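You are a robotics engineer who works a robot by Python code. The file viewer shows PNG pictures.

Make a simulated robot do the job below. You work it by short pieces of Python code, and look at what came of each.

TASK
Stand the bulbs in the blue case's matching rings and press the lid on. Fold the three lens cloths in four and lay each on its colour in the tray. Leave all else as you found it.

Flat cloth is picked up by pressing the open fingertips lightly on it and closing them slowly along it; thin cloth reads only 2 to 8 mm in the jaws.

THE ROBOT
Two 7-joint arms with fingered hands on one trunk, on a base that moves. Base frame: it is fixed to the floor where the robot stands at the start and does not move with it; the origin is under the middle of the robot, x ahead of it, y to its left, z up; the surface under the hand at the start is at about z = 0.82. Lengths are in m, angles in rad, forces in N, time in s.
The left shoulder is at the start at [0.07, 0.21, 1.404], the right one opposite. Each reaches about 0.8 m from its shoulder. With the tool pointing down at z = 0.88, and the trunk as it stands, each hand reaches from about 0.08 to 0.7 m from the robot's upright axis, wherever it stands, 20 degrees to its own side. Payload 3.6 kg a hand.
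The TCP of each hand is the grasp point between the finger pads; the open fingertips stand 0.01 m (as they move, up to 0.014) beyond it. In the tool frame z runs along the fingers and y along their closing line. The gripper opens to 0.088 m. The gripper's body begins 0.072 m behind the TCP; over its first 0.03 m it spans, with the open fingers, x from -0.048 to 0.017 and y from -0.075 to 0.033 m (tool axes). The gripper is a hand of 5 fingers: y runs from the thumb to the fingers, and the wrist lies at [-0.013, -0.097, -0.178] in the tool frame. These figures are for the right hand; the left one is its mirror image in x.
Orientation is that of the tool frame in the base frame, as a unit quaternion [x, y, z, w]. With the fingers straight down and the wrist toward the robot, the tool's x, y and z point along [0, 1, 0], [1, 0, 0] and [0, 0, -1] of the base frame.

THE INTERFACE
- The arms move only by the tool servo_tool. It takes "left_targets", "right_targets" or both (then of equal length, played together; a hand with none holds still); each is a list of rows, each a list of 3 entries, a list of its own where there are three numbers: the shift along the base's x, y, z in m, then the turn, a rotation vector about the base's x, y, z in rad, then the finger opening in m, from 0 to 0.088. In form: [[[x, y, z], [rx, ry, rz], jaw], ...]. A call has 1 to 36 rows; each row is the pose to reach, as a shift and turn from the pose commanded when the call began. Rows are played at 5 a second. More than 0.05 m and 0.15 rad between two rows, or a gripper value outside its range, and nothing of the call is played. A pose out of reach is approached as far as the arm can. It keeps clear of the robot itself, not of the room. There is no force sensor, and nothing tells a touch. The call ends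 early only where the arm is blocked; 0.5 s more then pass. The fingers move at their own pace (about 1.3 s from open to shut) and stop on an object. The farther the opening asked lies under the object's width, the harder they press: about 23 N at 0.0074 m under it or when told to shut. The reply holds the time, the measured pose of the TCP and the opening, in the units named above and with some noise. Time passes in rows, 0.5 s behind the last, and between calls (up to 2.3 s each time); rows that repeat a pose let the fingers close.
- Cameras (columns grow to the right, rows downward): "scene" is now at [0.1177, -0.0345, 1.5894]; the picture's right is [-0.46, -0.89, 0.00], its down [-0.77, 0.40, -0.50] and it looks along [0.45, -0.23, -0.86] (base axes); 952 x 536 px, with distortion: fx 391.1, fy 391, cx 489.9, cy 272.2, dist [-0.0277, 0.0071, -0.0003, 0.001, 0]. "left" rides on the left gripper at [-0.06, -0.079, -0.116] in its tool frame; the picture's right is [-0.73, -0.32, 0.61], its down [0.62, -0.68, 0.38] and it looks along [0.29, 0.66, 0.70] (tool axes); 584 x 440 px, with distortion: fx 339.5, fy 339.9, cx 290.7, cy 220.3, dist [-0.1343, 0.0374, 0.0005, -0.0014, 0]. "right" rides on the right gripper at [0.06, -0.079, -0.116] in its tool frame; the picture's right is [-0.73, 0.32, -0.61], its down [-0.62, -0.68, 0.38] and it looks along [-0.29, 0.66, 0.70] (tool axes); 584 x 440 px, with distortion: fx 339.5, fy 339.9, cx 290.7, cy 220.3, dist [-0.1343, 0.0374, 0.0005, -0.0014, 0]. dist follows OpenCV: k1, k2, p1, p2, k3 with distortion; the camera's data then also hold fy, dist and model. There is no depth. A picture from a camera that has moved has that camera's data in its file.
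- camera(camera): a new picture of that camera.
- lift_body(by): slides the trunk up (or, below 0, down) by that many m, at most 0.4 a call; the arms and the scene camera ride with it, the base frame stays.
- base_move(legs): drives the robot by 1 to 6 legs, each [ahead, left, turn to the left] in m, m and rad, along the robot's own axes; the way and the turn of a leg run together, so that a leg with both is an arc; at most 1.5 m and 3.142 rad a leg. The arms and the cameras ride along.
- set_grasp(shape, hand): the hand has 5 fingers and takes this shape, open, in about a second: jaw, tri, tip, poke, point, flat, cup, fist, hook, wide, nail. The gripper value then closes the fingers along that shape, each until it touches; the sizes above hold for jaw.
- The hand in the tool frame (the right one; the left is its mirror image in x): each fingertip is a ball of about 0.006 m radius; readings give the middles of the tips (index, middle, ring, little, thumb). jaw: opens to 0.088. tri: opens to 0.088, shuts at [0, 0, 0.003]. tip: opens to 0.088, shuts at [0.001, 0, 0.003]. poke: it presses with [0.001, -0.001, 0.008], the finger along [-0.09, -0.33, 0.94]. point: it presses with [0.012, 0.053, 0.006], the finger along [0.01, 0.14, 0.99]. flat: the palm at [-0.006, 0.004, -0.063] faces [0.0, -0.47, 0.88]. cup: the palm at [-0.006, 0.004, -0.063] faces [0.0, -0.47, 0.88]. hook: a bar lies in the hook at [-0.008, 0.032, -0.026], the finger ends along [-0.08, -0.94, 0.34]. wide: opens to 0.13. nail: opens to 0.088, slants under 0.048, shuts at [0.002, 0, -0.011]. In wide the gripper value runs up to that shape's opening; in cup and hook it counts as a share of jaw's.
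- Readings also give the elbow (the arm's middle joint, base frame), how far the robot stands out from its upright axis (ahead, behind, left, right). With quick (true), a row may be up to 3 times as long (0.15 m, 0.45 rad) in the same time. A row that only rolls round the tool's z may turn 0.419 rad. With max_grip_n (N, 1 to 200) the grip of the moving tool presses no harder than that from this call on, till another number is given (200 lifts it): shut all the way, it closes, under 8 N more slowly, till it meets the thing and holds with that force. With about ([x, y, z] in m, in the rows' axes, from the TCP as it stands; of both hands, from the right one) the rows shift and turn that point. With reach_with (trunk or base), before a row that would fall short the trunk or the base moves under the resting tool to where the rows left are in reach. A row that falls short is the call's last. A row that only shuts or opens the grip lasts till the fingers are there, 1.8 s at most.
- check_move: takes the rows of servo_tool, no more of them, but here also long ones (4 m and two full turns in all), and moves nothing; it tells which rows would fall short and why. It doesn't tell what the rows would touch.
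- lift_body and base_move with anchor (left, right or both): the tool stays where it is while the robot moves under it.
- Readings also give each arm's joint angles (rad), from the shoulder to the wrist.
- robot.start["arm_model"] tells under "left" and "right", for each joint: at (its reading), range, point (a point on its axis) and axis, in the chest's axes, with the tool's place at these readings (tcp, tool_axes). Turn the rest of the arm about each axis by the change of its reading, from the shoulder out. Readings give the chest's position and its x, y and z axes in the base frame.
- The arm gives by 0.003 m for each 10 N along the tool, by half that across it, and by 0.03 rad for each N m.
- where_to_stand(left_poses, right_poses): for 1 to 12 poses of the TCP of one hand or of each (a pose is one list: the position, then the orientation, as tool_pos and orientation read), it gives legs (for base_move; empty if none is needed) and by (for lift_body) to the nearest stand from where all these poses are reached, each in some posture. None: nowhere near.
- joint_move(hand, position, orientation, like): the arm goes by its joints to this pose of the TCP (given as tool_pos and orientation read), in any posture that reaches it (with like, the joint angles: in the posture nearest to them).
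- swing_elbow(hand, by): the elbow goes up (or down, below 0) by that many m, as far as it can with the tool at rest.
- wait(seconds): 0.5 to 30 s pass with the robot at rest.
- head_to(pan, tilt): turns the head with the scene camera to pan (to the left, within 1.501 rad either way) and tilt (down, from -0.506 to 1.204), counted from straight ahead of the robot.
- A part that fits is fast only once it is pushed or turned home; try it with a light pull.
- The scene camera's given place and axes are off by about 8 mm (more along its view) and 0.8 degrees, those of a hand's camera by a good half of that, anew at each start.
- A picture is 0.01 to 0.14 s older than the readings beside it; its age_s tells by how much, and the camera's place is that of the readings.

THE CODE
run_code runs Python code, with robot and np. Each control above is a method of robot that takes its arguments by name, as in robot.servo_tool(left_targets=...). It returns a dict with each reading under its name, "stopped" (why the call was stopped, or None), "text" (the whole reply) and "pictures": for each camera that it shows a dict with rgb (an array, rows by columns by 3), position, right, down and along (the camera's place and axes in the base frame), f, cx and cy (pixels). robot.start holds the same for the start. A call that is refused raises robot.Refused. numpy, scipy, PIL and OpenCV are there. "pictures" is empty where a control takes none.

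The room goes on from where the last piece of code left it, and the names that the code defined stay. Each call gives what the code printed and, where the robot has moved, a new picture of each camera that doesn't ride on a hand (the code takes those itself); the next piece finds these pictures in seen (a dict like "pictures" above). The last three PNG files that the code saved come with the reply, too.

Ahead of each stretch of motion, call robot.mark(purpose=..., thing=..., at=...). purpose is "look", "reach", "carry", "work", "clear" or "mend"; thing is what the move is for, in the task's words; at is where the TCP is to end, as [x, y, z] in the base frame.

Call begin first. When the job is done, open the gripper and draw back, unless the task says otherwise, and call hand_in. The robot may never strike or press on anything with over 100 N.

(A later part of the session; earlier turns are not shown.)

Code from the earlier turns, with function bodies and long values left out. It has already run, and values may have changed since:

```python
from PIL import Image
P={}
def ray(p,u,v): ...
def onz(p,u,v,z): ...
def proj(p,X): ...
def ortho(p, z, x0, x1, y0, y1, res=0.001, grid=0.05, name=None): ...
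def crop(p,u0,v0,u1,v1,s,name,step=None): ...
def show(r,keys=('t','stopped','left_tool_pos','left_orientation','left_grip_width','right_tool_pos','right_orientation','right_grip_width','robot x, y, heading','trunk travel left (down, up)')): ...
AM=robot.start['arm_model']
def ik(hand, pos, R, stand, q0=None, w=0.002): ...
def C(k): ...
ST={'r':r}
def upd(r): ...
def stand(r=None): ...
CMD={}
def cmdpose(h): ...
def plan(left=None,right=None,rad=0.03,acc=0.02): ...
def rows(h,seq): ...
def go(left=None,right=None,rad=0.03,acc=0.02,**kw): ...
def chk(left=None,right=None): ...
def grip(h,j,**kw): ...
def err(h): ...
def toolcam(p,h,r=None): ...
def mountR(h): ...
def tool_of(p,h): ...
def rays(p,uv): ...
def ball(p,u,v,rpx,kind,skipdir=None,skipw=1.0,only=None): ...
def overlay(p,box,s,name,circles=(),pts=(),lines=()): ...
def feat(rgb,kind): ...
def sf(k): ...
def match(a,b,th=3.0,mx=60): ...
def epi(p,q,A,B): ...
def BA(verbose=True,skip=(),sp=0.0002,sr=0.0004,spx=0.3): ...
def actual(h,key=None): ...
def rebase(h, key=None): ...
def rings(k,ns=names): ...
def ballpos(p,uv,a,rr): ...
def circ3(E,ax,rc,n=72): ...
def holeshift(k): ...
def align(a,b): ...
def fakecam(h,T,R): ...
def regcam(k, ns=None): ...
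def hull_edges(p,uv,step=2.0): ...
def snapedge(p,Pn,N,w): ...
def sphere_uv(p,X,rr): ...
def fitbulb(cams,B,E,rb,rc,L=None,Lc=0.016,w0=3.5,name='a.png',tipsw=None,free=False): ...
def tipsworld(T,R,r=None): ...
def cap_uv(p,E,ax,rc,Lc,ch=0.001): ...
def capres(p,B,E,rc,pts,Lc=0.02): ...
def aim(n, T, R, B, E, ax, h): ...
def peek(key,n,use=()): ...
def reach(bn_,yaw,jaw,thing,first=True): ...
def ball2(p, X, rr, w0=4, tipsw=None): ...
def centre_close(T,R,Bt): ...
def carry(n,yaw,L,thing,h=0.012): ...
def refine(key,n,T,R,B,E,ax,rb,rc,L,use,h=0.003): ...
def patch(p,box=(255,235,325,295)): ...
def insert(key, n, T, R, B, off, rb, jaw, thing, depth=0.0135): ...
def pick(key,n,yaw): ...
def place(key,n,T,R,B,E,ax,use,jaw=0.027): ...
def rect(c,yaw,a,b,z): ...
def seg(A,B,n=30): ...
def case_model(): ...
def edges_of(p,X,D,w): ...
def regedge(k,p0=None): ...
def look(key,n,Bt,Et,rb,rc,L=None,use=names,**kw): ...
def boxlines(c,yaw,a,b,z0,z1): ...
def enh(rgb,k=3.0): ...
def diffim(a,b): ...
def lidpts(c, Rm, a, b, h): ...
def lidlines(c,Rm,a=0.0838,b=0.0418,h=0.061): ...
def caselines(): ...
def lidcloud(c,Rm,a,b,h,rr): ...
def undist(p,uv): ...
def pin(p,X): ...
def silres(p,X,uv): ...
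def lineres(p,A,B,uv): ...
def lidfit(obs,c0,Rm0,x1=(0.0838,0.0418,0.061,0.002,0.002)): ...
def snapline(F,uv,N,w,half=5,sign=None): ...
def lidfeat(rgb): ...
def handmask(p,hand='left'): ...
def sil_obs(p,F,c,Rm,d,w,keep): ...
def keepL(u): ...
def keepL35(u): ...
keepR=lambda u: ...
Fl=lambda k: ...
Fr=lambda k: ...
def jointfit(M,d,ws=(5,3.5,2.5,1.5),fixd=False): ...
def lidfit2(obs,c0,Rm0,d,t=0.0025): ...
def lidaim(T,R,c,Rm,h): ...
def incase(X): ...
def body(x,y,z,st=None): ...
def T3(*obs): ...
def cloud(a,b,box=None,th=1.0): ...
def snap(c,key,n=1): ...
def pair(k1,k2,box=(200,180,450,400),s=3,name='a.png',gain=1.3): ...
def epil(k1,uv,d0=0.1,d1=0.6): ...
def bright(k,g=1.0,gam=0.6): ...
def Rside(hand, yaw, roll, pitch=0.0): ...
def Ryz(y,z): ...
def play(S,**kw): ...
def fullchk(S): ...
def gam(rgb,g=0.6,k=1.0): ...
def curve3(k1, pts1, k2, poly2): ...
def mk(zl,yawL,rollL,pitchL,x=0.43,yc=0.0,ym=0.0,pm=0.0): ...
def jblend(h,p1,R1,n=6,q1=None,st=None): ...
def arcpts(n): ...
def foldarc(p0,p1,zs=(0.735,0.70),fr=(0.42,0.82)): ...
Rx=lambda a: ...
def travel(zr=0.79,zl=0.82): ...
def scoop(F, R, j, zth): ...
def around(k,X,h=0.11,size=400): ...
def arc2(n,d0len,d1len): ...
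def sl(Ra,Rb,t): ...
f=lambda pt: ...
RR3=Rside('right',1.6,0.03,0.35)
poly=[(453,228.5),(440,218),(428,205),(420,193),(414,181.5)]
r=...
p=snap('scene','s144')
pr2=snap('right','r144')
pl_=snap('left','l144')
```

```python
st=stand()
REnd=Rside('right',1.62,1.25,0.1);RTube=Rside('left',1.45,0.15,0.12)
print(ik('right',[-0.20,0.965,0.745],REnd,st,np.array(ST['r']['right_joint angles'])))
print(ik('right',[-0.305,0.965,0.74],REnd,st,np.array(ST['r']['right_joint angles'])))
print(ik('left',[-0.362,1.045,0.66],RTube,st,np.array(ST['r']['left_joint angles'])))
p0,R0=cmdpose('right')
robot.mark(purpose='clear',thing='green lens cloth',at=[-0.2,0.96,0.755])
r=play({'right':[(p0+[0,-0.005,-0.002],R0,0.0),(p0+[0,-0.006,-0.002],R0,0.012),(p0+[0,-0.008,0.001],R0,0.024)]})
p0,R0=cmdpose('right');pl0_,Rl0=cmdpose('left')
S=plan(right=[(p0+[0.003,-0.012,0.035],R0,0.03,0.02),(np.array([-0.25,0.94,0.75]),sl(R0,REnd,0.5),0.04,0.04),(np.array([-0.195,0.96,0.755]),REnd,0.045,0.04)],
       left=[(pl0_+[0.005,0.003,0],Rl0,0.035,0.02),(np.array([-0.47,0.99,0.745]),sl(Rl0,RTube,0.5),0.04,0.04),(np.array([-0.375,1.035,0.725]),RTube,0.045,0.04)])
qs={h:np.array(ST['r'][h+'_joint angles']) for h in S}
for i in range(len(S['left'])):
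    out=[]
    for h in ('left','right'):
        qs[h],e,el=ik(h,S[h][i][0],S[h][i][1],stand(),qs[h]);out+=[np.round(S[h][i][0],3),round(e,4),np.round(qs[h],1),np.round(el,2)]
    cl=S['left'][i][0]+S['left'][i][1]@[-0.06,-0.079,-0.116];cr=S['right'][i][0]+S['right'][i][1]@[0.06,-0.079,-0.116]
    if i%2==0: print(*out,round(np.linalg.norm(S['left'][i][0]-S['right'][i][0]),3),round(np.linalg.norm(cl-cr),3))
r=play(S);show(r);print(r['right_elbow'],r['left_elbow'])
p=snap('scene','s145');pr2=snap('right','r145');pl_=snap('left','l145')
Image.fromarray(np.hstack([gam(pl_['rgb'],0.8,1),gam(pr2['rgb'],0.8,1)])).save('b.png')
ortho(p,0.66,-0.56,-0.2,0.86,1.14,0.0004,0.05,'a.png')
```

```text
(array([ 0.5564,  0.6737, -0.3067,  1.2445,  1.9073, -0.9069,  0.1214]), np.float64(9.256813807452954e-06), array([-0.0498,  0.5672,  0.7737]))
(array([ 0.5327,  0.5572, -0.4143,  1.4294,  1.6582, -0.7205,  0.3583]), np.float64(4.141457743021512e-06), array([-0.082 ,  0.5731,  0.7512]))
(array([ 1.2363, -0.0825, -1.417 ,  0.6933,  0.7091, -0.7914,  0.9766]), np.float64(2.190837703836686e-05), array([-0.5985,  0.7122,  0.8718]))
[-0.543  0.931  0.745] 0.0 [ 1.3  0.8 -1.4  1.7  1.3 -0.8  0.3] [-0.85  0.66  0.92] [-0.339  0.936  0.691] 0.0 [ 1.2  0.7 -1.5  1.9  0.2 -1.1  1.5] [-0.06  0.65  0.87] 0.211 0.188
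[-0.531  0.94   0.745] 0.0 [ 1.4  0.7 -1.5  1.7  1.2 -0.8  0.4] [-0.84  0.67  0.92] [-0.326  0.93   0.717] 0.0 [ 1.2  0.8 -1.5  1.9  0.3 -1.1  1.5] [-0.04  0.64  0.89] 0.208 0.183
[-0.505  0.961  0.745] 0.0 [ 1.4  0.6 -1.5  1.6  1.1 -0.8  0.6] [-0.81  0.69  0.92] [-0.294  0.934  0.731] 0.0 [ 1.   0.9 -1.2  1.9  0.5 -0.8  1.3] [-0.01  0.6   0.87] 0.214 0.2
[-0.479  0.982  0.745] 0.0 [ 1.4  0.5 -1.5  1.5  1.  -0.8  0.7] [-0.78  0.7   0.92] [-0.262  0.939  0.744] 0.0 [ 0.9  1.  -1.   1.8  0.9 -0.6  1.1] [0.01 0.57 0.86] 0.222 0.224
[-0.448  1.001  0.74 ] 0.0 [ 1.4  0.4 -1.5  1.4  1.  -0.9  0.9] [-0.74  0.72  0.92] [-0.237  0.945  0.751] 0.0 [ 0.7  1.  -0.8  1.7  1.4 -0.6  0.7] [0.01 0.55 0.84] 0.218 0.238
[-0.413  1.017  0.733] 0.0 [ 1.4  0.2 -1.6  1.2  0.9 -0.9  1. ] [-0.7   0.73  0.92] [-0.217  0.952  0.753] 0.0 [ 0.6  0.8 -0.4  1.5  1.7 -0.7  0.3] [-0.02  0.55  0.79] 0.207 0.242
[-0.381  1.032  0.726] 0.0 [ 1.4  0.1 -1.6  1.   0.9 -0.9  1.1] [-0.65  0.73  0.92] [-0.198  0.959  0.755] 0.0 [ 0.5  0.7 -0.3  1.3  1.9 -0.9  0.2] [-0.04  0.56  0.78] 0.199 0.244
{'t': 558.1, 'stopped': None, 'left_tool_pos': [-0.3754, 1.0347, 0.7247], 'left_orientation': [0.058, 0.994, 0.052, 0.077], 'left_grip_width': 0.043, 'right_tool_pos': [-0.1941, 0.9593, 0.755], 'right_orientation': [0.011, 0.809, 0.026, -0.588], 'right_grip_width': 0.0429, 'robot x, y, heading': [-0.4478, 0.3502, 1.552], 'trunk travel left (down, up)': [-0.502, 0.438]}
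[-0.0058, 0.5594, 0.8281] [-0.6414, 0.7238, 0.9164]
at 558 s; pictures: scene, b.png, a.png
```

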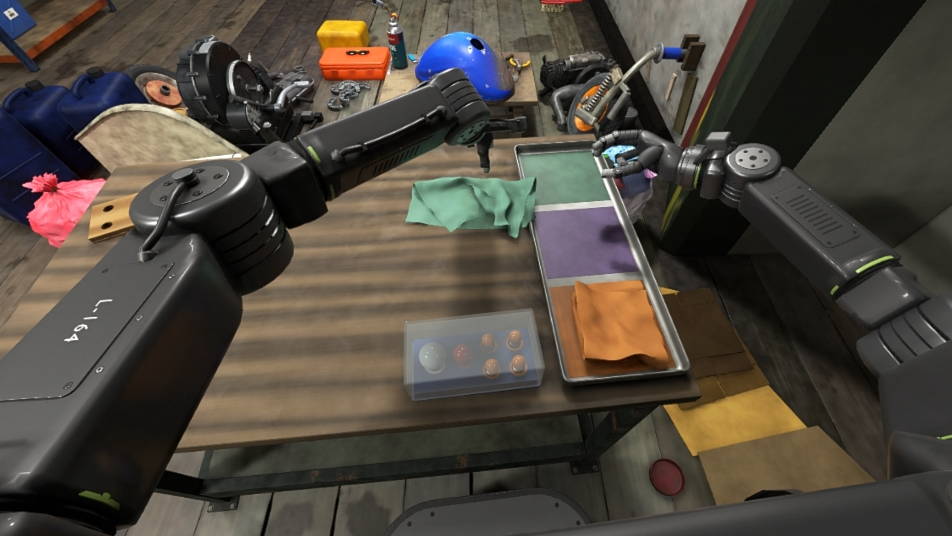

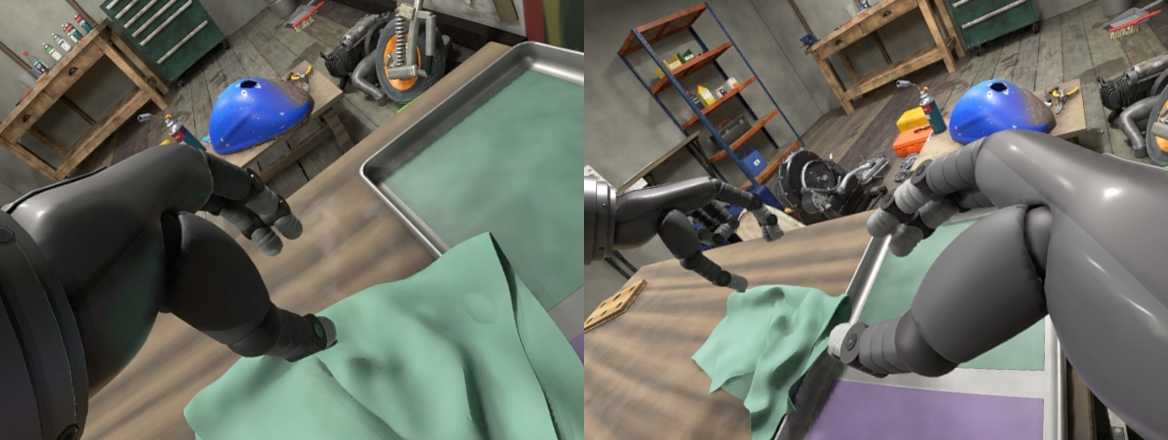

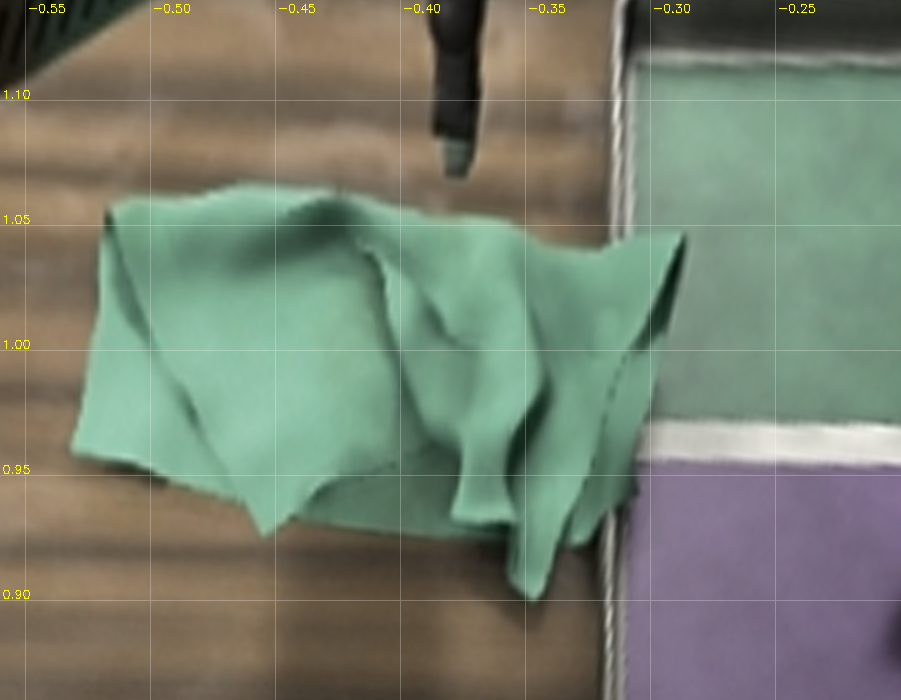

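```python
st=stand();qr=np.array(ST['r']['right_joint angles']);rg=np.array(AM['right']['range'])
def marg(q,h='right'):
    g=np.array(AM[h]['range']);return round(float(np.min(np.minimum(q-g[:,0],g[:,1]-q))),2)
for pos in ([-0.40,0.88,0.90],[-0.40,0.88,1.0],[-0.40,0.95,0.95]):
  for yaw in (1.6,2.0):
    q=qr.copy()
    for roll in (1.5,1.9,2.2,2.5,2.8):
        q,e,el=ik('right',pos,Rside('right',yaw,roll,0.0),st,q)
        w=np.array(pos)+Rside('right',yaw,roll,0.0)@[-0.013,-0.097,-0.178]
        if roll>2: print(pos,yaw,roll,round(e,4),marg(q),np.round(q,2),np.round(el,2),np.round(w,2))
```

```text
[-0.4, 0.88, 0.9] 1.6 2.2 0.0 0.54 [ 0.25  0.13 -0.21  1.82  1.96 -0.54  0.51] [-0.2   0.52  0.68] [-0.26  0.79  0.78]
[-0.4, 0.88, 0.9] 1.6 2.5 0.0 0.33 [ 0.2  -0.07 -0.15  1.73  2.26 -0.59  0.24] [-0.26  0.51  0.67] [-0.3   0.79  0.75]
[-0.4, 0.88, 0.9] 1.6 2.8 0.0 0.15 [ 0.17 -0.25 -0.13  1.63  2.54 -0.66  0.04] [-0.31  0.5   0.68] [-0.35  0.78  0.73]
[-0.4, 0.88, 0.9] 2.0 2.2 0.0 0.47 [ 0.44  0.18 -0.22  1.55  2.19 -0.95  0.53] [-0.19  0.57  0.71] [-0.24  0.85  0.78]
[-0.4, 0.88, 0.9] 2.0 2.5 0.0 0.42 [ 0.34  0.02 -0.16  1.54  2.3  -0.91  0.53] [-0.23  0.55  0.69] [-0.27  0.83  0.75]
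[-0.4, 0.88, 0.9] 2.0 2.8 0.0 0.28 [ 0.26 -0.12 -0.14  1.55  2.43 -0.84  0.5 ] [-0.28  0.53  0.68] [-0.32  0.81  0.73]
[-0.4, 0.88, 1.0] 1.6 2.2 0.0 0.55 [ 0.5   0.39 -0.41  1.97  1.6  -0.24  1.17] [-0.13  0.58  0.73] [-0.26  0.79  0.88]
[-0.4, 0.88, 1.0] 1.6 2.5 0.0 0.46 [ 0.36  0.05 -0.27  1.91  1.95 -0.29  0.72] [-0.23  0.55  0.69] [-0.3   0.79  0.85]
[-0.4, 0.88, 1.0] 1.6 2.8 0.0 0.18 [ 0.28 -0.22 -0.2   1.84  2.34 -0.35  0.3 ] [-0.31  0.53  0.69] [-0.35  0.78  0.83]
[-0.4, 0.88, 1.0] 2.0 2.2 0.0 0.6 [ 0.58  0.21 -0.22  1.7   2.05 -0.82  0.86] [-0.18  0.61  0.73] [-0.24  0.85  0.88]
[-0.4, 0.88, 1.0] 2.0 2.5 0.0 0.46 [ 0.47  0.06 -0.19  1.73  2.13 -0.7   0.84] [-0.22  0.58  0.71] [-0.27  0.83  0.85]
[-0.4, 0.88, 1.0] 2.0 2.8 0.0 0.31 [ 0.37 -0.09 -0.19  1.76  2.27 -0.56  0.77] [-0.27  0.56  0.69] [-0.32  0.81  0.83]
[-0.4, 0.95, 0.95] 1.6 2.2 0.0 0.52 [ 0.53  0.12 -0.23  1.59  1.94 -0.53  0.59] [-0.2   0.59  0.72] [-0.26  0.86  0.83]
[-0.4, 0.95, 0.95] 1.6 2.5 0.0 0.32 [ 0.46 -0.08 -0.13  1.52  2.22 -0.55  0.32] [-0.26  0.58  0.71] [-0.3   0.86  0.8 ]
[-0.4, 0.95, 0.95] 1.6 2.8 0.0 0.13 [ 0.44 -0.27 -0.07  1.43  2.5  -0.6   0.09] [-0.32  0.57  0.71] [-0.35  0.85  0.78]
[-0.4, 0.95, 0.95] 2.0 2.2 0.0 0.43 [ 0.72  0.14 -0.23  1.25  2.2  -0.99  0.54] [-0.2   0.64  0.76] [-0.24  0.92  0.83]
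[-0.4, 0.95, 0.95] 2.0 2.5 0.0 0.39 [ 0.62 -0.01 -0.13  1.28  2.28 -0.92  0.56] [-0.24  0.62  0.73] [-0.27  0.9   0.8 ]
[-0.4, 0.95, 0.95] 2.0 2.8 0.0 0.25 [ 0.53 -0.15 -0.09  1.32  2.4  -0.82  0.55] [-0.28  0.6   0.72] [-0.32  0.88  0.78]
at 558 s; pictures: none, as the robot has not moved
```

```python
crop(gam(P['s145']['rgb'],0.7,1),400,165,480,235,10,'a.png')
print(T3(('l145',185,410),('s145',413,182)),T3(('r145',148,291),('s145',413,182)))
print(T3(('l144',281,257),('s144',413,182)))
ql=np.array(ST['r']['left_joint angles'])
RTube=Rside('left',1.5,0.45,0.05)
print(ik('left',[-0.495,1.047,0.658],RTube,st,ql))
st3=(st[0],st[1],st[2],st[3]+0.14)
for pos,R_ in (([-0.50,0.93,1.245],Rside('left',1.45,-0.2,0.8)),([-0.50,0.93,1.245],Rside('left',1.3,-0.3,0.6)),([-0.47,0.95,1.23],Rside('left',1.45,0.0,0.7)),([-0.47,0.95,1.23],Rside('left',1.2,-0.4,0.5))):
    q,e,el=ik('left',pos,R_,st3,ql);print(round(e,4),marg(q,'left'),np.round(q,2),np.round(el,2))
```

```text
(array([-0.5103,  1.0568,  0.66  ]), np.float64(0.8)) (array([-0.5107,  1.0587,  0.6609]), np.float64(1.0))
(array([-0.5133,  1.0494,  0.6552]), np.float64(7.1))
(array([ 1.1064,  0.3585, -1.2169,  1.0152,  1.0364, -0.6846,  0.7499]), np.float64(2.0323678218196592e-06), array([-0.7348,  0.6968,  0.8444]))
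0.0 0.24 [ 2.35  0.57 -1.84  1.92  0.78 -1.17  1.36] [-0.8   0.63  1.29]
0.0 0.32 [ 2.34  0.57 -1.77  1.8   1.07 -1.1   0.99] [-0.8   0.63  1.29]
0.0 0.29 [ 2.29  0.49 -1.82  1.79  0.88 -1.12  1.48] [-0.77  0.65  1.29]
0.0 0.35 [ 2.29  0.45 -1.78  1.65  1.15 -1.07  0.8 ] [-0.76  0.65  1.29]
at 558 s; pictures: a.png
```

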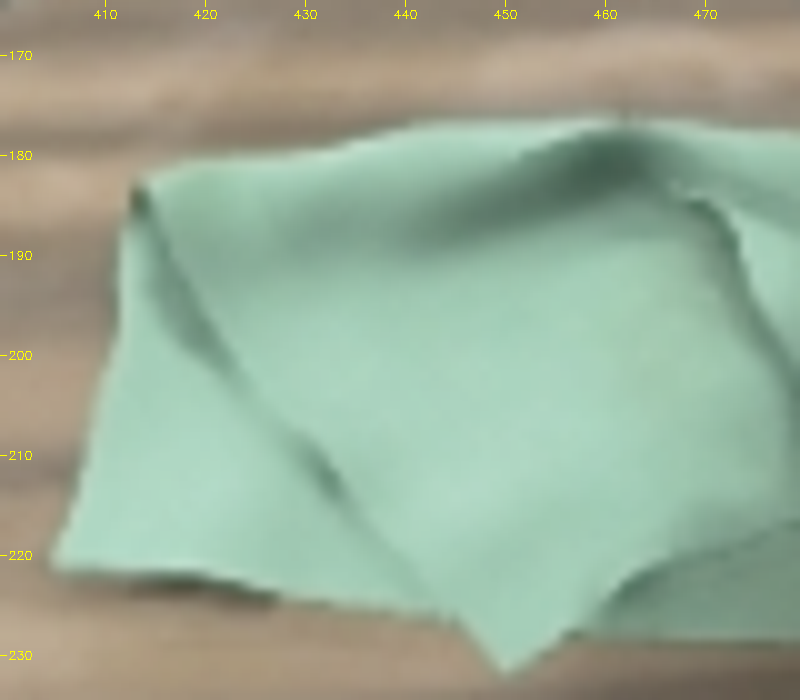

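```python
RTube=Rside('left',1.55,0.35,0.07);tL=np.array([-0.484,1.049,0.6555])
print([np.round(tL+RTube@np.array(t),4) for t in ([-0.007,0.027,0.003],[0.007,0.027,0.003],[0,-0.0275,0.002])])
robot.mark(purpose='mend',thing='green lens cloth',at=tL.tolist())
r=go(left=[(tL+[0.004,0,0.05],RTube,0.042,0.035),(tL,RTube,0.042,0.012)],rad=0.02)
a,Ra=actual('left','l146');print(a-tL)
r=play({'left':[(tL,RTube,j) for j in (0.035,0.028,0.021,0.014,0.007,0.0,0.0)]},max_grip_n=14);show(r)
r=go(left=[(tL+[0,-0.01,0.05],RTube,0.0,0.015)]);show(r)
pl_=snap('left','l147');pr2=snap('right','r147')
Image.fromarray(np.hstack([gam(P['l146']['rgb'],0.8,1),gam(pl_['rgb'],0.8,1),pr2['rgb']])).save('b.png')
```

```text
[array([-0.4765,  1.076 ,  0.6569]), array([-0.4896,  1.0763,  0.6521]), array([-0.4832,  1.0217,  0.6518])]
[0.0009 0.0001 0.0034]
{'t': 562.5, 'stopped': None, 'left_tool_pos': [-0.4818, 1.0504, 0.6564], 'left_orientation': [0.003, 0.985, 0.034, 0.172], 'left_grip_width': 0.0082, 'right_tool_pos': [-0.1949, 0.9591, 0.7564], 'right_orientation': [0.011, 0.809, 0.026, -0.588], 'right_grip_width': 0.0429, 'robot x, y, heading': [-0.4478, 0.3502, 1.552], 'trunk travel left (down, up)': [-0.502, 0.438]}
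{'t': 563.9, 'stopped': None, 'left_tool_pos': [-0.4839, 1.0388, 0.7055], 'left_orientation': [0.003, 0.985, 0.034, 0.172], 'left_grip_width': 0.0045, 'right_tool_pos': [-0.1949, 0.9592, 0.7564], 'right_orientation': [0.011, 0.809, 0.026, -0.588], 'right_grip_width': 0.0429, 'robot x, y, heading': [-0.4478, 0.3502, 1.552], 'trunk travel left (down, up)': [-0.502, 0.438]}
at 564 s; pictures: scene, b.png
```

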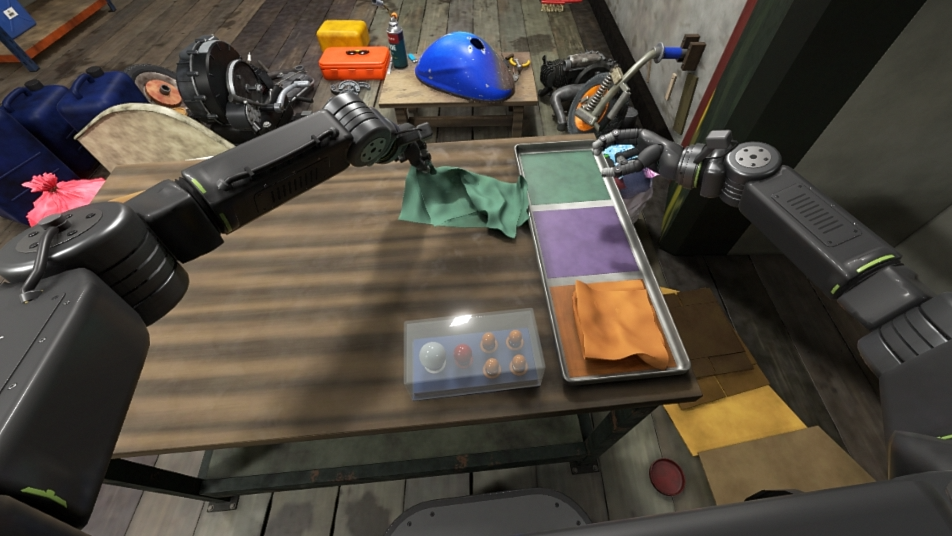

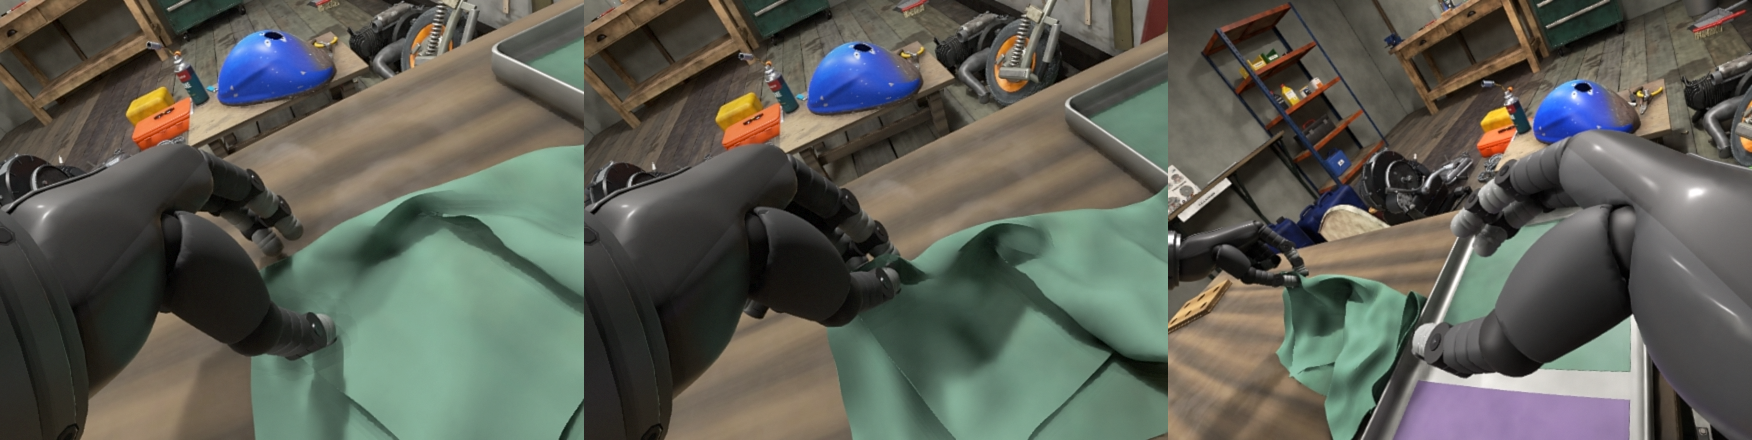

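```python
robot.mark(purpose='mend',thing='green lens cloth',at=[-0.47,0.94,1.23])
r=upd(robot.lift_body(by=0.14));CMD.clear();show(r);st=stand();print(st)
RH=Rside('left',1.3,-0.3,0.55);RB=Rside('right',1.65,2.45,0.0)
S=plan(left=[(np.array([-0.47,0.99,1.0]),Rside('left',1.45,0.05,0.25),0.0,0.04),(np.array([-0.47,0.94,1.23]),RH,0.0,0.04)],right=[(np.array([-0.24,0.94,0.91]),Rside('right',1.63,1.8,0.05),0.05,0.04),(np.array([-0.32,0.92,0.93]),RB,0.06,0.04)])
qs={h:np.array(ST['r'][h+'_joint angles']) for h in S}
for i in range(len(S['left'])):
    out=[]
    for h in ('left','right'):
        qs[h],e,el=ik(h,S[h][i][0],S[h][i][1],stand(),qs[h]);out+=[np.round(S[h][i][0],3),round(e,4),np.round(qs[h],1),np.round(el,2)]
    if i%2==0: print(*out)
r=play(S);show(r);print(r['right_elbow'],r['left_elbow'])
p=snap('scene','s148');pr2=snap('right','r148');pl_=snap('left','l148')
Image.fromarray(np.hstack([gam(pl_['rgb'],0.8,1),gam(pr2['rgb'],0.8,1)])).save('b.png')
```

```text
{'t': 566.4, 'stopped': None, 'left_tool_pos': [-0.4835, 1.0399, 0.844], 'left_orientation': [0.004, 0.985, 0.035, 0.172], 'left_grip_width': 0.0023, 'right_tool_pos': [-0.1961, 0.9599, 0.8939], 'right_orientation': [0.011, 0.809, 0.026, -0.588], 'right_grip_width': 0.0429, 'robot x, y, heading': [-0.4478, 0.3502, 1.552], 'trunk travel left (down, up)': [-0.642, 0.298]}
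(-0.4478, 0.3502, 1.552, 1.1064)
[-0.483  1.036  0.855] 0.0 [ 1.3  0.4 -1.4  1.2  0.9 -0.8  1.1] [-0.75  0.71  1.03] [-0.199  0.959  0.895] 0.0 [ 0.5  0.7 -0.3  1.3  1.9 -0.9  0.1] [-0.05  0.56  0.91]
[-0.478  1.018  0.911] 0.0 [ 1.5  0.5 -1.6  1.4  0.9 -0.9  1.3] [-0.76  0.71  1.09] [-0.215  0.951  0.901] 0.0 [ 0.5  0.6 -0.2  1.3  2.  -1.   0.1] [-0.07  0.56  0.89]
[-0.472  0.998  0.973] 0.0 [ 1.7  0.4 -1.8  1.6  0.9 -1.   1.3] [-0.76  0.71  1.15] [-0.233  0.944  0.907] 0.0 [ 0.4  0.5 -0.1  1.2  2.1 -1.   0.1] [-0.1   0.56  0.87]
[-0.47   0.981  1.043] 0.0 [ 2.   0.4 -1.9  1.7  1.  -1.   1.3] [-0.76  0.7   1.21] [-0.255  0.936  0.914] 0.0 [ 0.4  0.3 -0.   1.2  2.2 -1.   0.1] [-0.13  0.55  0.85]
[-0.47   0.965  1.116] 0.0 [ 2.1  0.4 -1.9  1.7  1.  -1.1  1.2] [-0.76  0.67  1.26] [-0.28  0.93  0.92] 0.0 [ 0.4  0.2  0.   1.2  2.2 -1.   0.1] [-0.17  0.55  0.84]
[-0.47   0.949  1.19 ] 0.0 [ 2.3  0.4 -1.8  1.7  1.1 -1.1  1.1] [-0.76  0.65  1.29] [-0.306  0.924  0.927] 0.0 [ 0.3  0.1  0.1  1.2  2.3 -1.1  0.1] [-0.21  0.55  0.83]
[-0.47  0.94  1.23] 0.0 [ 2.3  0.5 -1.8  1.7  1.1 -1.1  1. ] [-0.76  0.64  1.3 ] [-0.32  0.92  0.93] 0.0 [ 0.3  0.   0.1  1.2  2.4 -1.1  0.1] [-0.23  0.54  0.83]
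{'t': 571.2, 'stopped': None, 'left_tool_pos': [-0.4691, 0.9391, 1.2321], 'left_orientation': [0.167, 0.939, 0.281, -0.106], 'left_grip_width': 0.0023, 'right_tool_pos': [-0.3186, 0.92, 0.9324], 'right_orientation': [0.014, -0.341, 0.038, 0.939], 'right_grip_width': 0.0607, 'robot x, y, heading': [-0.4478, 0.3502, 1.552], 'trunk travel left (down, up)': [-0.642, 0.298]}
[-0.2069, 0.5375, 0.8277] [-0.7638, 0.6634, 1.2723]
at 572 s; pictures: scene, b.png
```

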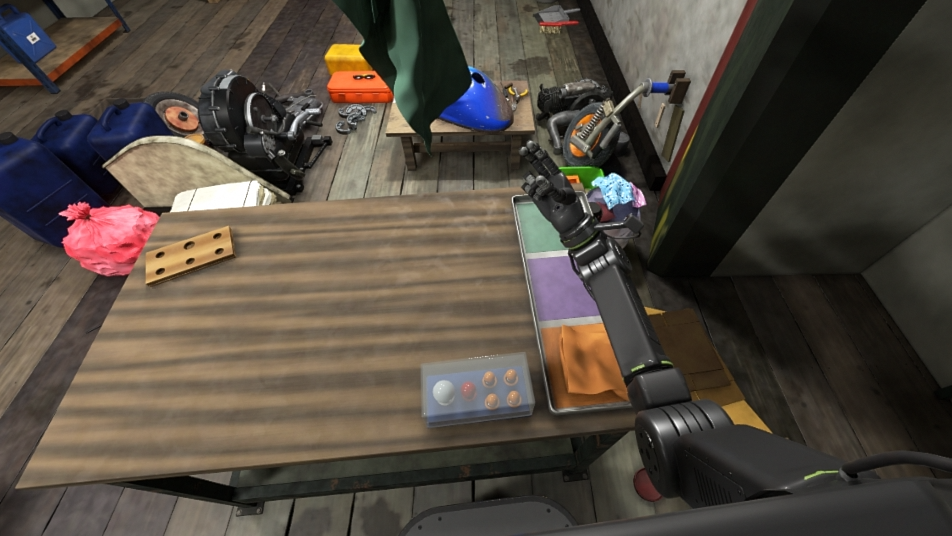

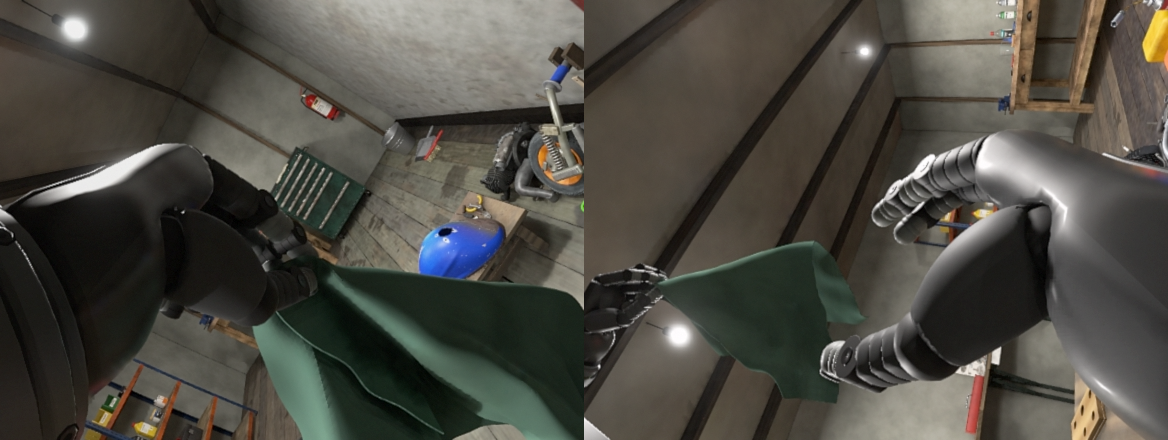

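```python
crop(gam(P['s148']['rgb'],0.55,1),320,0,490,165,6,'a.png')
crop(gam(P['r148']['rgb'],0.55,1),60,220,300,420,5,'b.png')
```

```text
at 572 s; pictures: a.png, b.png
```

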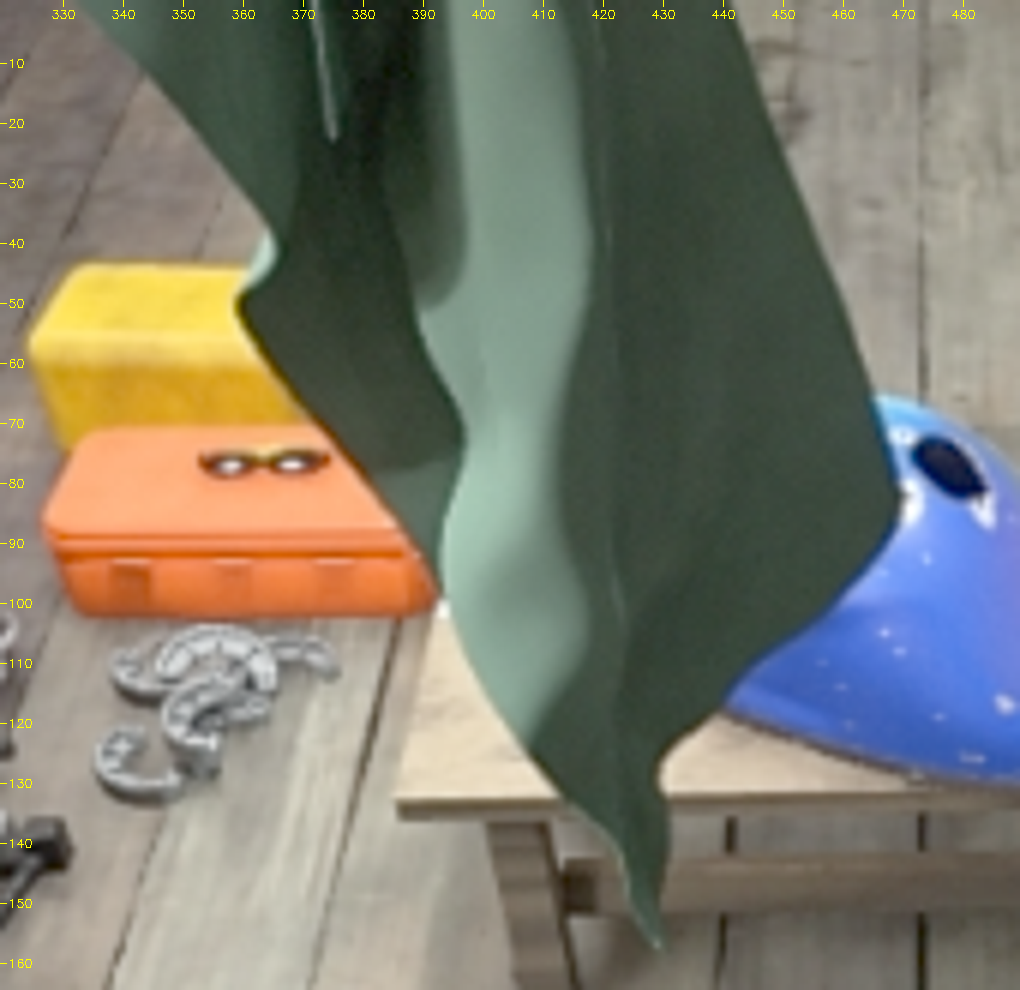

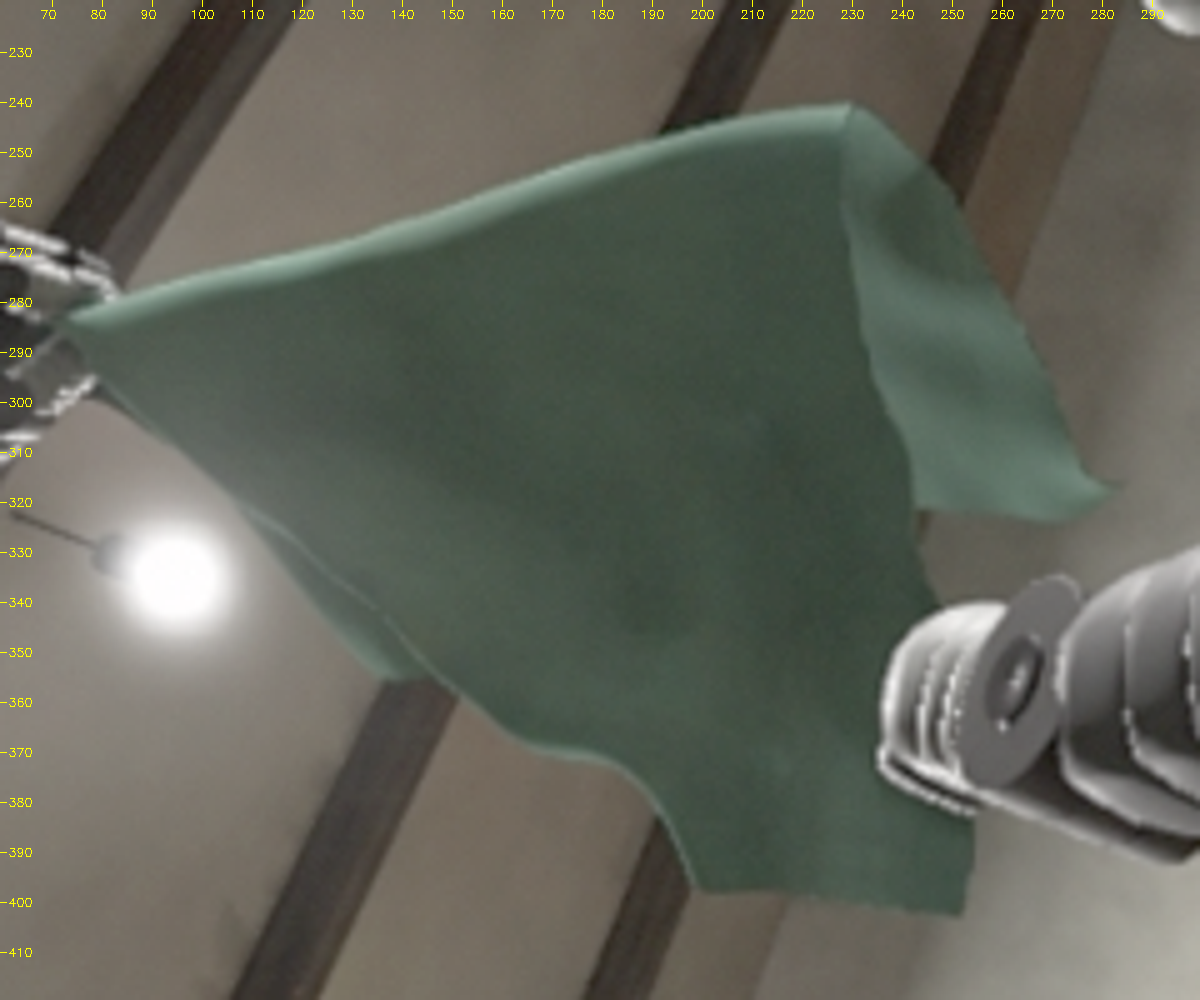

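```python
Xc,_=T3(('r148',230,241),('s148',470,82));Xn,_=T3(('r148',252,402),('s148',429,157));print(T3(('r148',230,241),('s148',470,82)),T3(('r148',252,402),('s148',429,157)))
poly=[(470,82),(467,90),(455,103),(445,110),(440,118),(430,125),(429,131),(430.5,140),(429,157)]
En=curve3('r148',[(229,255),(231,275),(234,295),(241,311),(243,328),(248,342),(254,388)],'s148',poly)
top=np.array(ST['r']['left_tool_pos'])
print('near len',np.sum(np.linalg.norm(np.diff(np.vstack([Xc,En,Xn]),axis=0),axis=1)),np.linalg.norm(Xc-top),np.linalg.norm(Xn-top))
o,d=ray(C('r148'),283,317)
for L in np.arange(0.24,0.40,0.02):
    X=o+L*d;print(round(L,2),np.round(X,3),round(np.linalg.norm(X-Xc),3),round(np.linalg.norm(X-top),3),np.round(proj(C('s148'),X[None])[0]))
```

```text
(array([-0.3992,  0.9888,  1.0251]), np.float64(1.9)) (array([-0.4638,  0.8896,  0.9843]), np.float64(0.9))
(229, 255) [-0.4028  0.9792  1.0243] [469.  85.] 0.1
(231, 275) [-0.4117  0.9666  1.0197] [463.  94.] 0.0
(234, 295) [-0.4226  0.9553  1.0156] [456. 102.] 0.2
(241, 311) [-0.4362  0.949   1.011 ] [446. 109.] 0.2
(243, 328) [-0.4442  0.9384  1.0072] [441. 117.] 0.0
(248, 342) [-0.4551  0.9318  1.0032] [433. 123.] 0.1
(254, 388) [-0.4623  0.9001  0.9869] [430. 149.] 0.1
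near len 0.13269635158626952 0.2240649459420193 0.2527512215598572
0.24 [-0.406  0.94   0.964] 0.079 0.275 [471. 142.]
0.26 [-0.424  0.947  0.971] 0.073 0.266 [458. 136.]
0.28 [-0.441  0.954  0.977] 0.073 0.257 [444. 130.]
0.3 [-0.459  0.962  0.983] 0.078 0.25 [431. 124.]
0.32 [-0.476  0.969  0.99 ] 0.087 0.244 [417. 117.]
0.34 [-0.494  0.976  0.996] 0.1 0.24 [404. 111.]
0.36 [-0.511  0.983  1.002] 0.115 0.238 [390. 105.]
0.38 [-0.529  0.991  1.009] 0.131 0.237 [376.  99.]
0.4 [-0.546  0.998  1.015] 0.148 0.238 [362.  92.]
at 572 s; pictures: none, as the robot has not moved
```

```python
RB=Rside('right',1.6,2.62,0.0);tB=np.array([-0.449,0.964,1.027])
q=np.array(ST['r']['right_joint angles'])
for d in (0.055,0): q,e,el=ik('right',tB-d*RB[:,2],RB,st,q);print(round(e,4),marg(q),np.round(q,2),np.round(el,2))
robot.mark(purpose='mend',thing='green lens cloth',at=tB.tolist())
r=go(right=[(tB-0.06*RB[:,2],RB,0.085,0.035)]);show(r);print(r['right_elbow'])
p=snap('scene','s149');pr2=snap('right','r149')
crop(gam(p['rgb'],0.55,1),350,40,510,200,6,'a.png')
Image.fromarray(gam(pr2['rgb'],0.6,1)).resize((1168,880),Image.BICUBIC).save('b.png')
```

```text
0.0 0.17 [ 0.48 -0.23 -0.01  1.05  2.49 -0.91 -0.1 ] [-0.3   0.58  0.86]
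0.0 0.15 [ 0.48 -0.26 -0.1   1.18  2.49 -0.75 -0.08] [-0.31  0.58  0.86]
{'t': 574.0, 'stopped': None, 'left_tool_pos': [-0.4703, 0.9389, 1.2309], 'left_orientation': [0.167, 0.939, 0.281, -0.106], 'left_grip_width': 0.0023, 'right_tool_pos': [-0.4174, 0.9638, 0.9775], 'right_orientation': [0.004, -0.26, 0.011, 0.966], 'right_grip_width': 0.0811, 'robot x, y, heading': [-0.4478, 0.3502, 1.552], 'trunk travel left (down, up)': [-0.642, 0.298]}
[-0.2748, 0.5817, 0.8486]
at 574 s; pictures: scene, a.png, b.png
```

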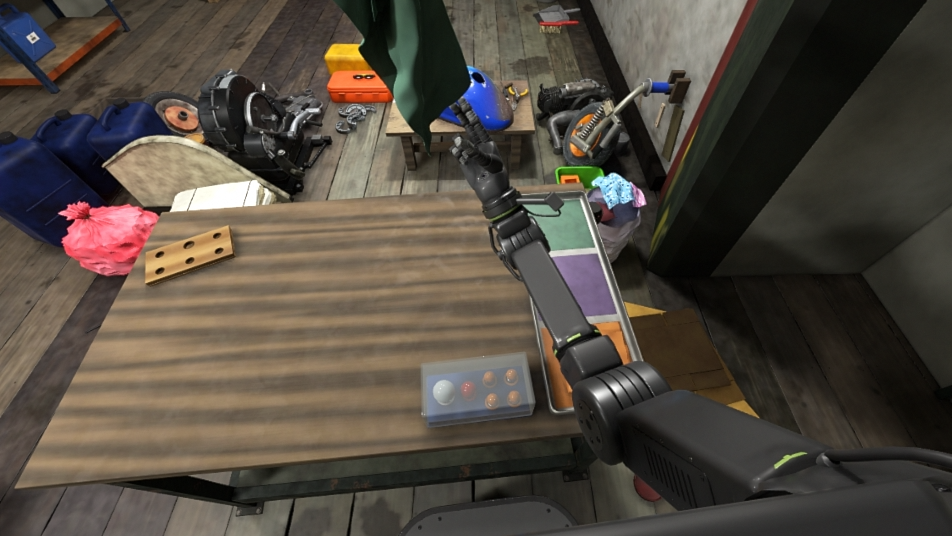

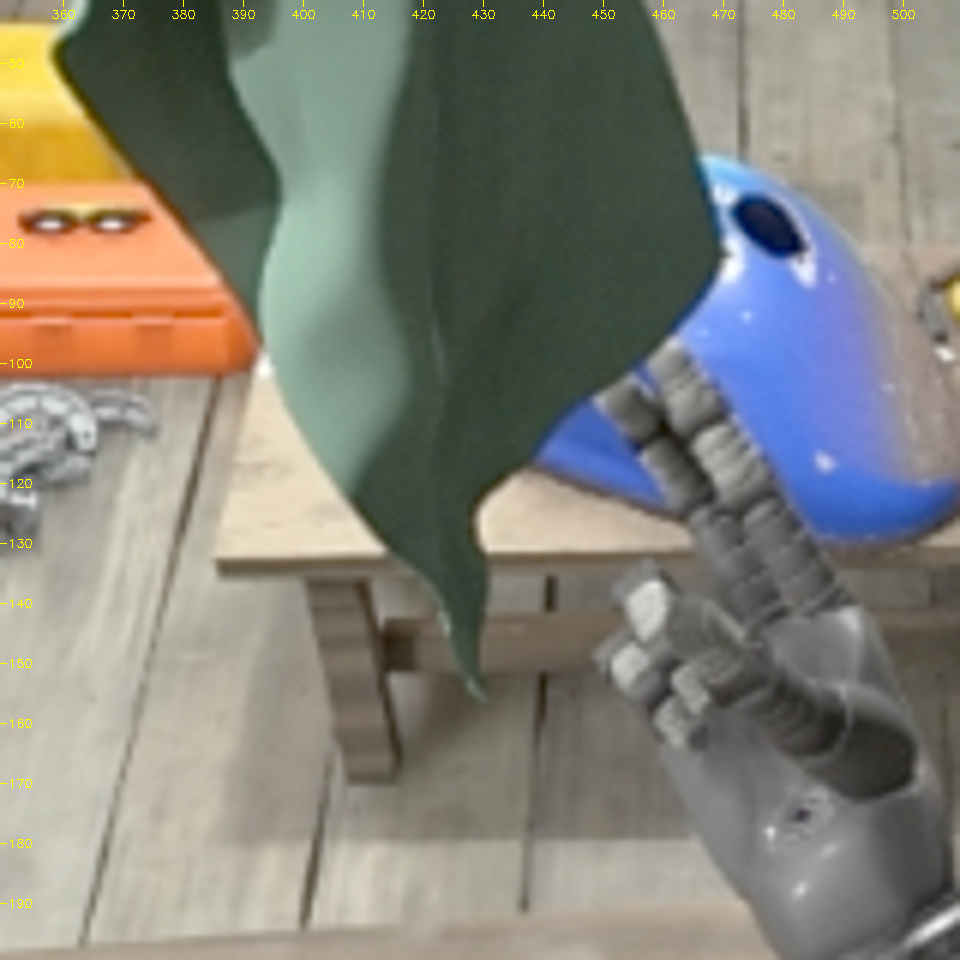

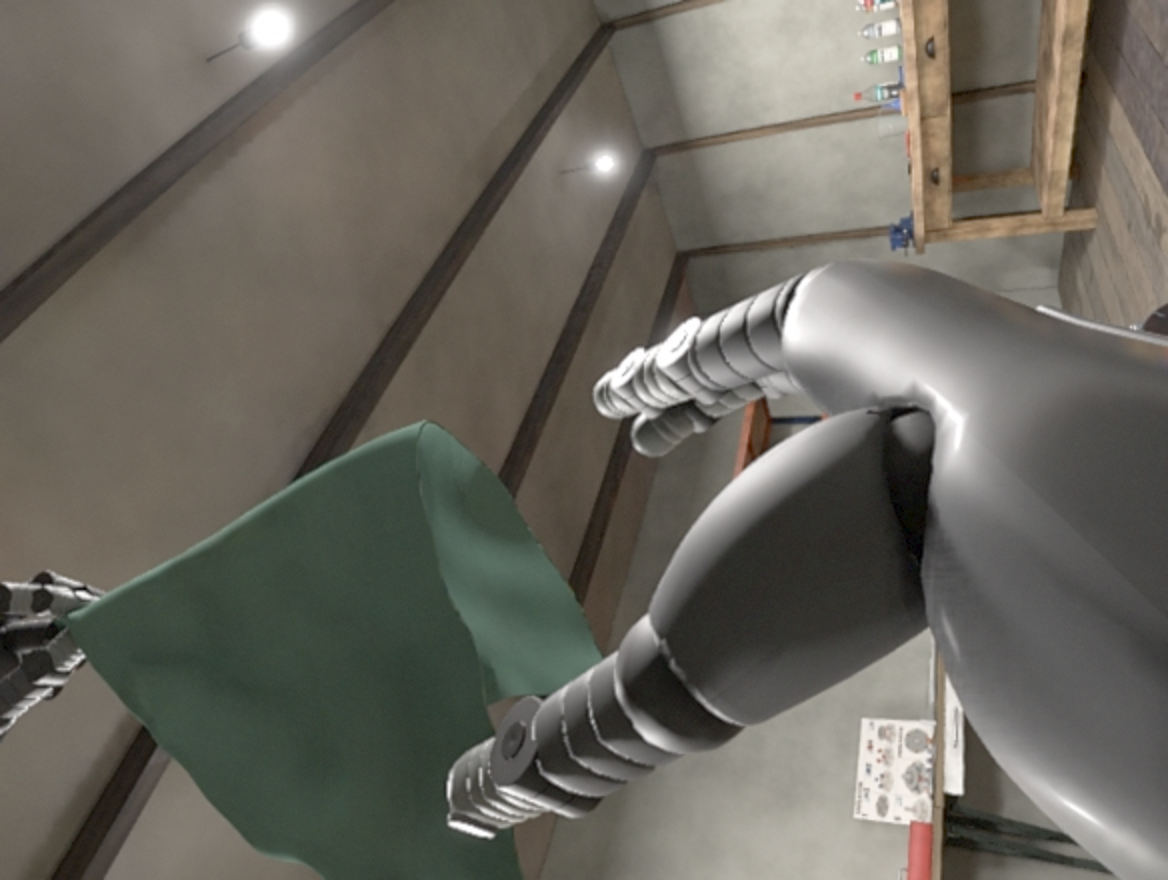

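```python
poly=[(230,241),(239,247),(249,258),(256,272),(263,285),(270,300),(275,312),(283,317)]
Ef=curve3('r149',[(213,211),(230,220),(250,239),(270,272),(285,298),(299,326)],'r148',poly)
print(np.cumsum(np.linalg.norm(np.diff(Ef,axis=0),axis=1)))
print(T3(('r149',213,211),('s149',469.5,82)))
poly=[(469.5,82),(467,89),(455,102),(445,109),(440,117),(430,124),(428.5,130),(430.5,139),(429,156)]
En=curve3('r149',[(210,235),(217,270),(226,300),(238,325),(243,350),(256,420)],'s149',poly)
```

```text
(213, 211) [-0.3999  0.9903  1.0265] [231. 242.] 0.0
(230, 220) [-0.3925  0.9758  1.0041] [246. 255.] 0.0
(250, 239) [-0.4267  0.9957  1.019 ] [249. 258.] 1.9
(270, 272) [-0.8169  1.2562  1.2753] [241. 249.] 0.0
(285, 298) [-0.5104  1.0114  1.0342] [264. 288.] 0.0
(299, 326) [-0.5087  0.989   1.0143] [274. 309.] 0.0
[0.0277 0.07   0.6046 1.0649 1.0949]
(array([-0.4001,  0.9883,  1.0238]), np.float64(2.9))
(210, 235) [-0.4043  0.9776  1.0236] [468.  86.] 0.1
(217, 270) [-0.4151  0.9648  1.0182] [461.  95.] 0.0
(226, 300) [-0.4259  0.9554  1.0137] [454. 103.] 0.1
(238, 325) [-0.4378  0.9494  1.0099] [445. 109.] 0.1
(243, 350) [-0.4448  0.9404  1.0062] [441. 116.] 0.1
(256, 420) [-0.461   0.9151  0.9952] [430. 136.] 0.0
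at 574 s; pictures: none, as the robot has not moved
```

```python
top=np.array(ST['r']['left_tool_pos']);Xc=np.array([-0.400,0.988,1.024])
prev=Xc;s=0
for uv in [(230,220),(250,239),(270,272),(285,298),(299,326)]:
    best=None
    for z in np.arange(0.985,1.03,0.0005):
        X=onz(C('r149'),*uv,z);ss=s+np.linalg.norm(X-prev);e=abs(np.linalg.norm(X-top)-np.hypot(0.2225,ss-0.015))+0.0*ss
        if best is None or e<best[0]: best=(e,X,ss)
    e,prev,s=best;print(uv,np.round(prev,3),round(s,3),round(e,4))
```

```text
(230, 220) [-0.411  0.995  1.024] 0.013 0.0001
(250, 239) [-0.428  0.997  1.02 ] 0.03 0.0002
(270, 272) [-0.447  0.989  1.012] 0.053 0.0001
(285, 298) [-0.463  0.983  1.006] 0.071 0.0002
(299, 326) [-0.478  0.974  0.999] 0.09 0.0001
at 574 s; pictures: none, as the robot has not moved
```

```python
tB=np.array([-0.452,0.9645,1.027])
r=go(right=[(tB,RB,0.085,0.02)])
a,Ra=actual('right','r150');print(a-tB)
r=play({'right':[(tB,RB,j) for j in (0.07,0.055,0.04,0.026,0.013,0.0,0.0,0.0)]},max_grip_n=14);show(r)
p=snap('scene','s151');pr2=snap('right','r151')
crop(gam(p['rgb'],0.55,1),340,20,510,180,6,'a.png')
Image.fromarray(np.hstack([gam(P['r150']['rgb'],0.6,1),gam(pr2['rgb'],0.6,1)])).save('b.png')
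```

```text
[0.0024 0.0006 0.0004]
{'t': 579.1, 'stopped': None, 'left_tool_pos': [-0.4705, 0.9389, 1.2309], 'left_orientation': [0.167, 0.939, 0.281, -0.106], 'left_grip_width': 0.0023, 'right_tool_pos': [-0.4501, 0.9631, 1.0275], 'right_orientation': [0.004, -0.259, 0.011, 0.966], 'right_grip_width': 0.0097, 'robot x, y, heading': [-0.4478, 0.3502, 1.552], 'trunk travel left (down, up)': [-0.642, 0.298]}
at 580 s; pictures: scene, a.png, b.png
```

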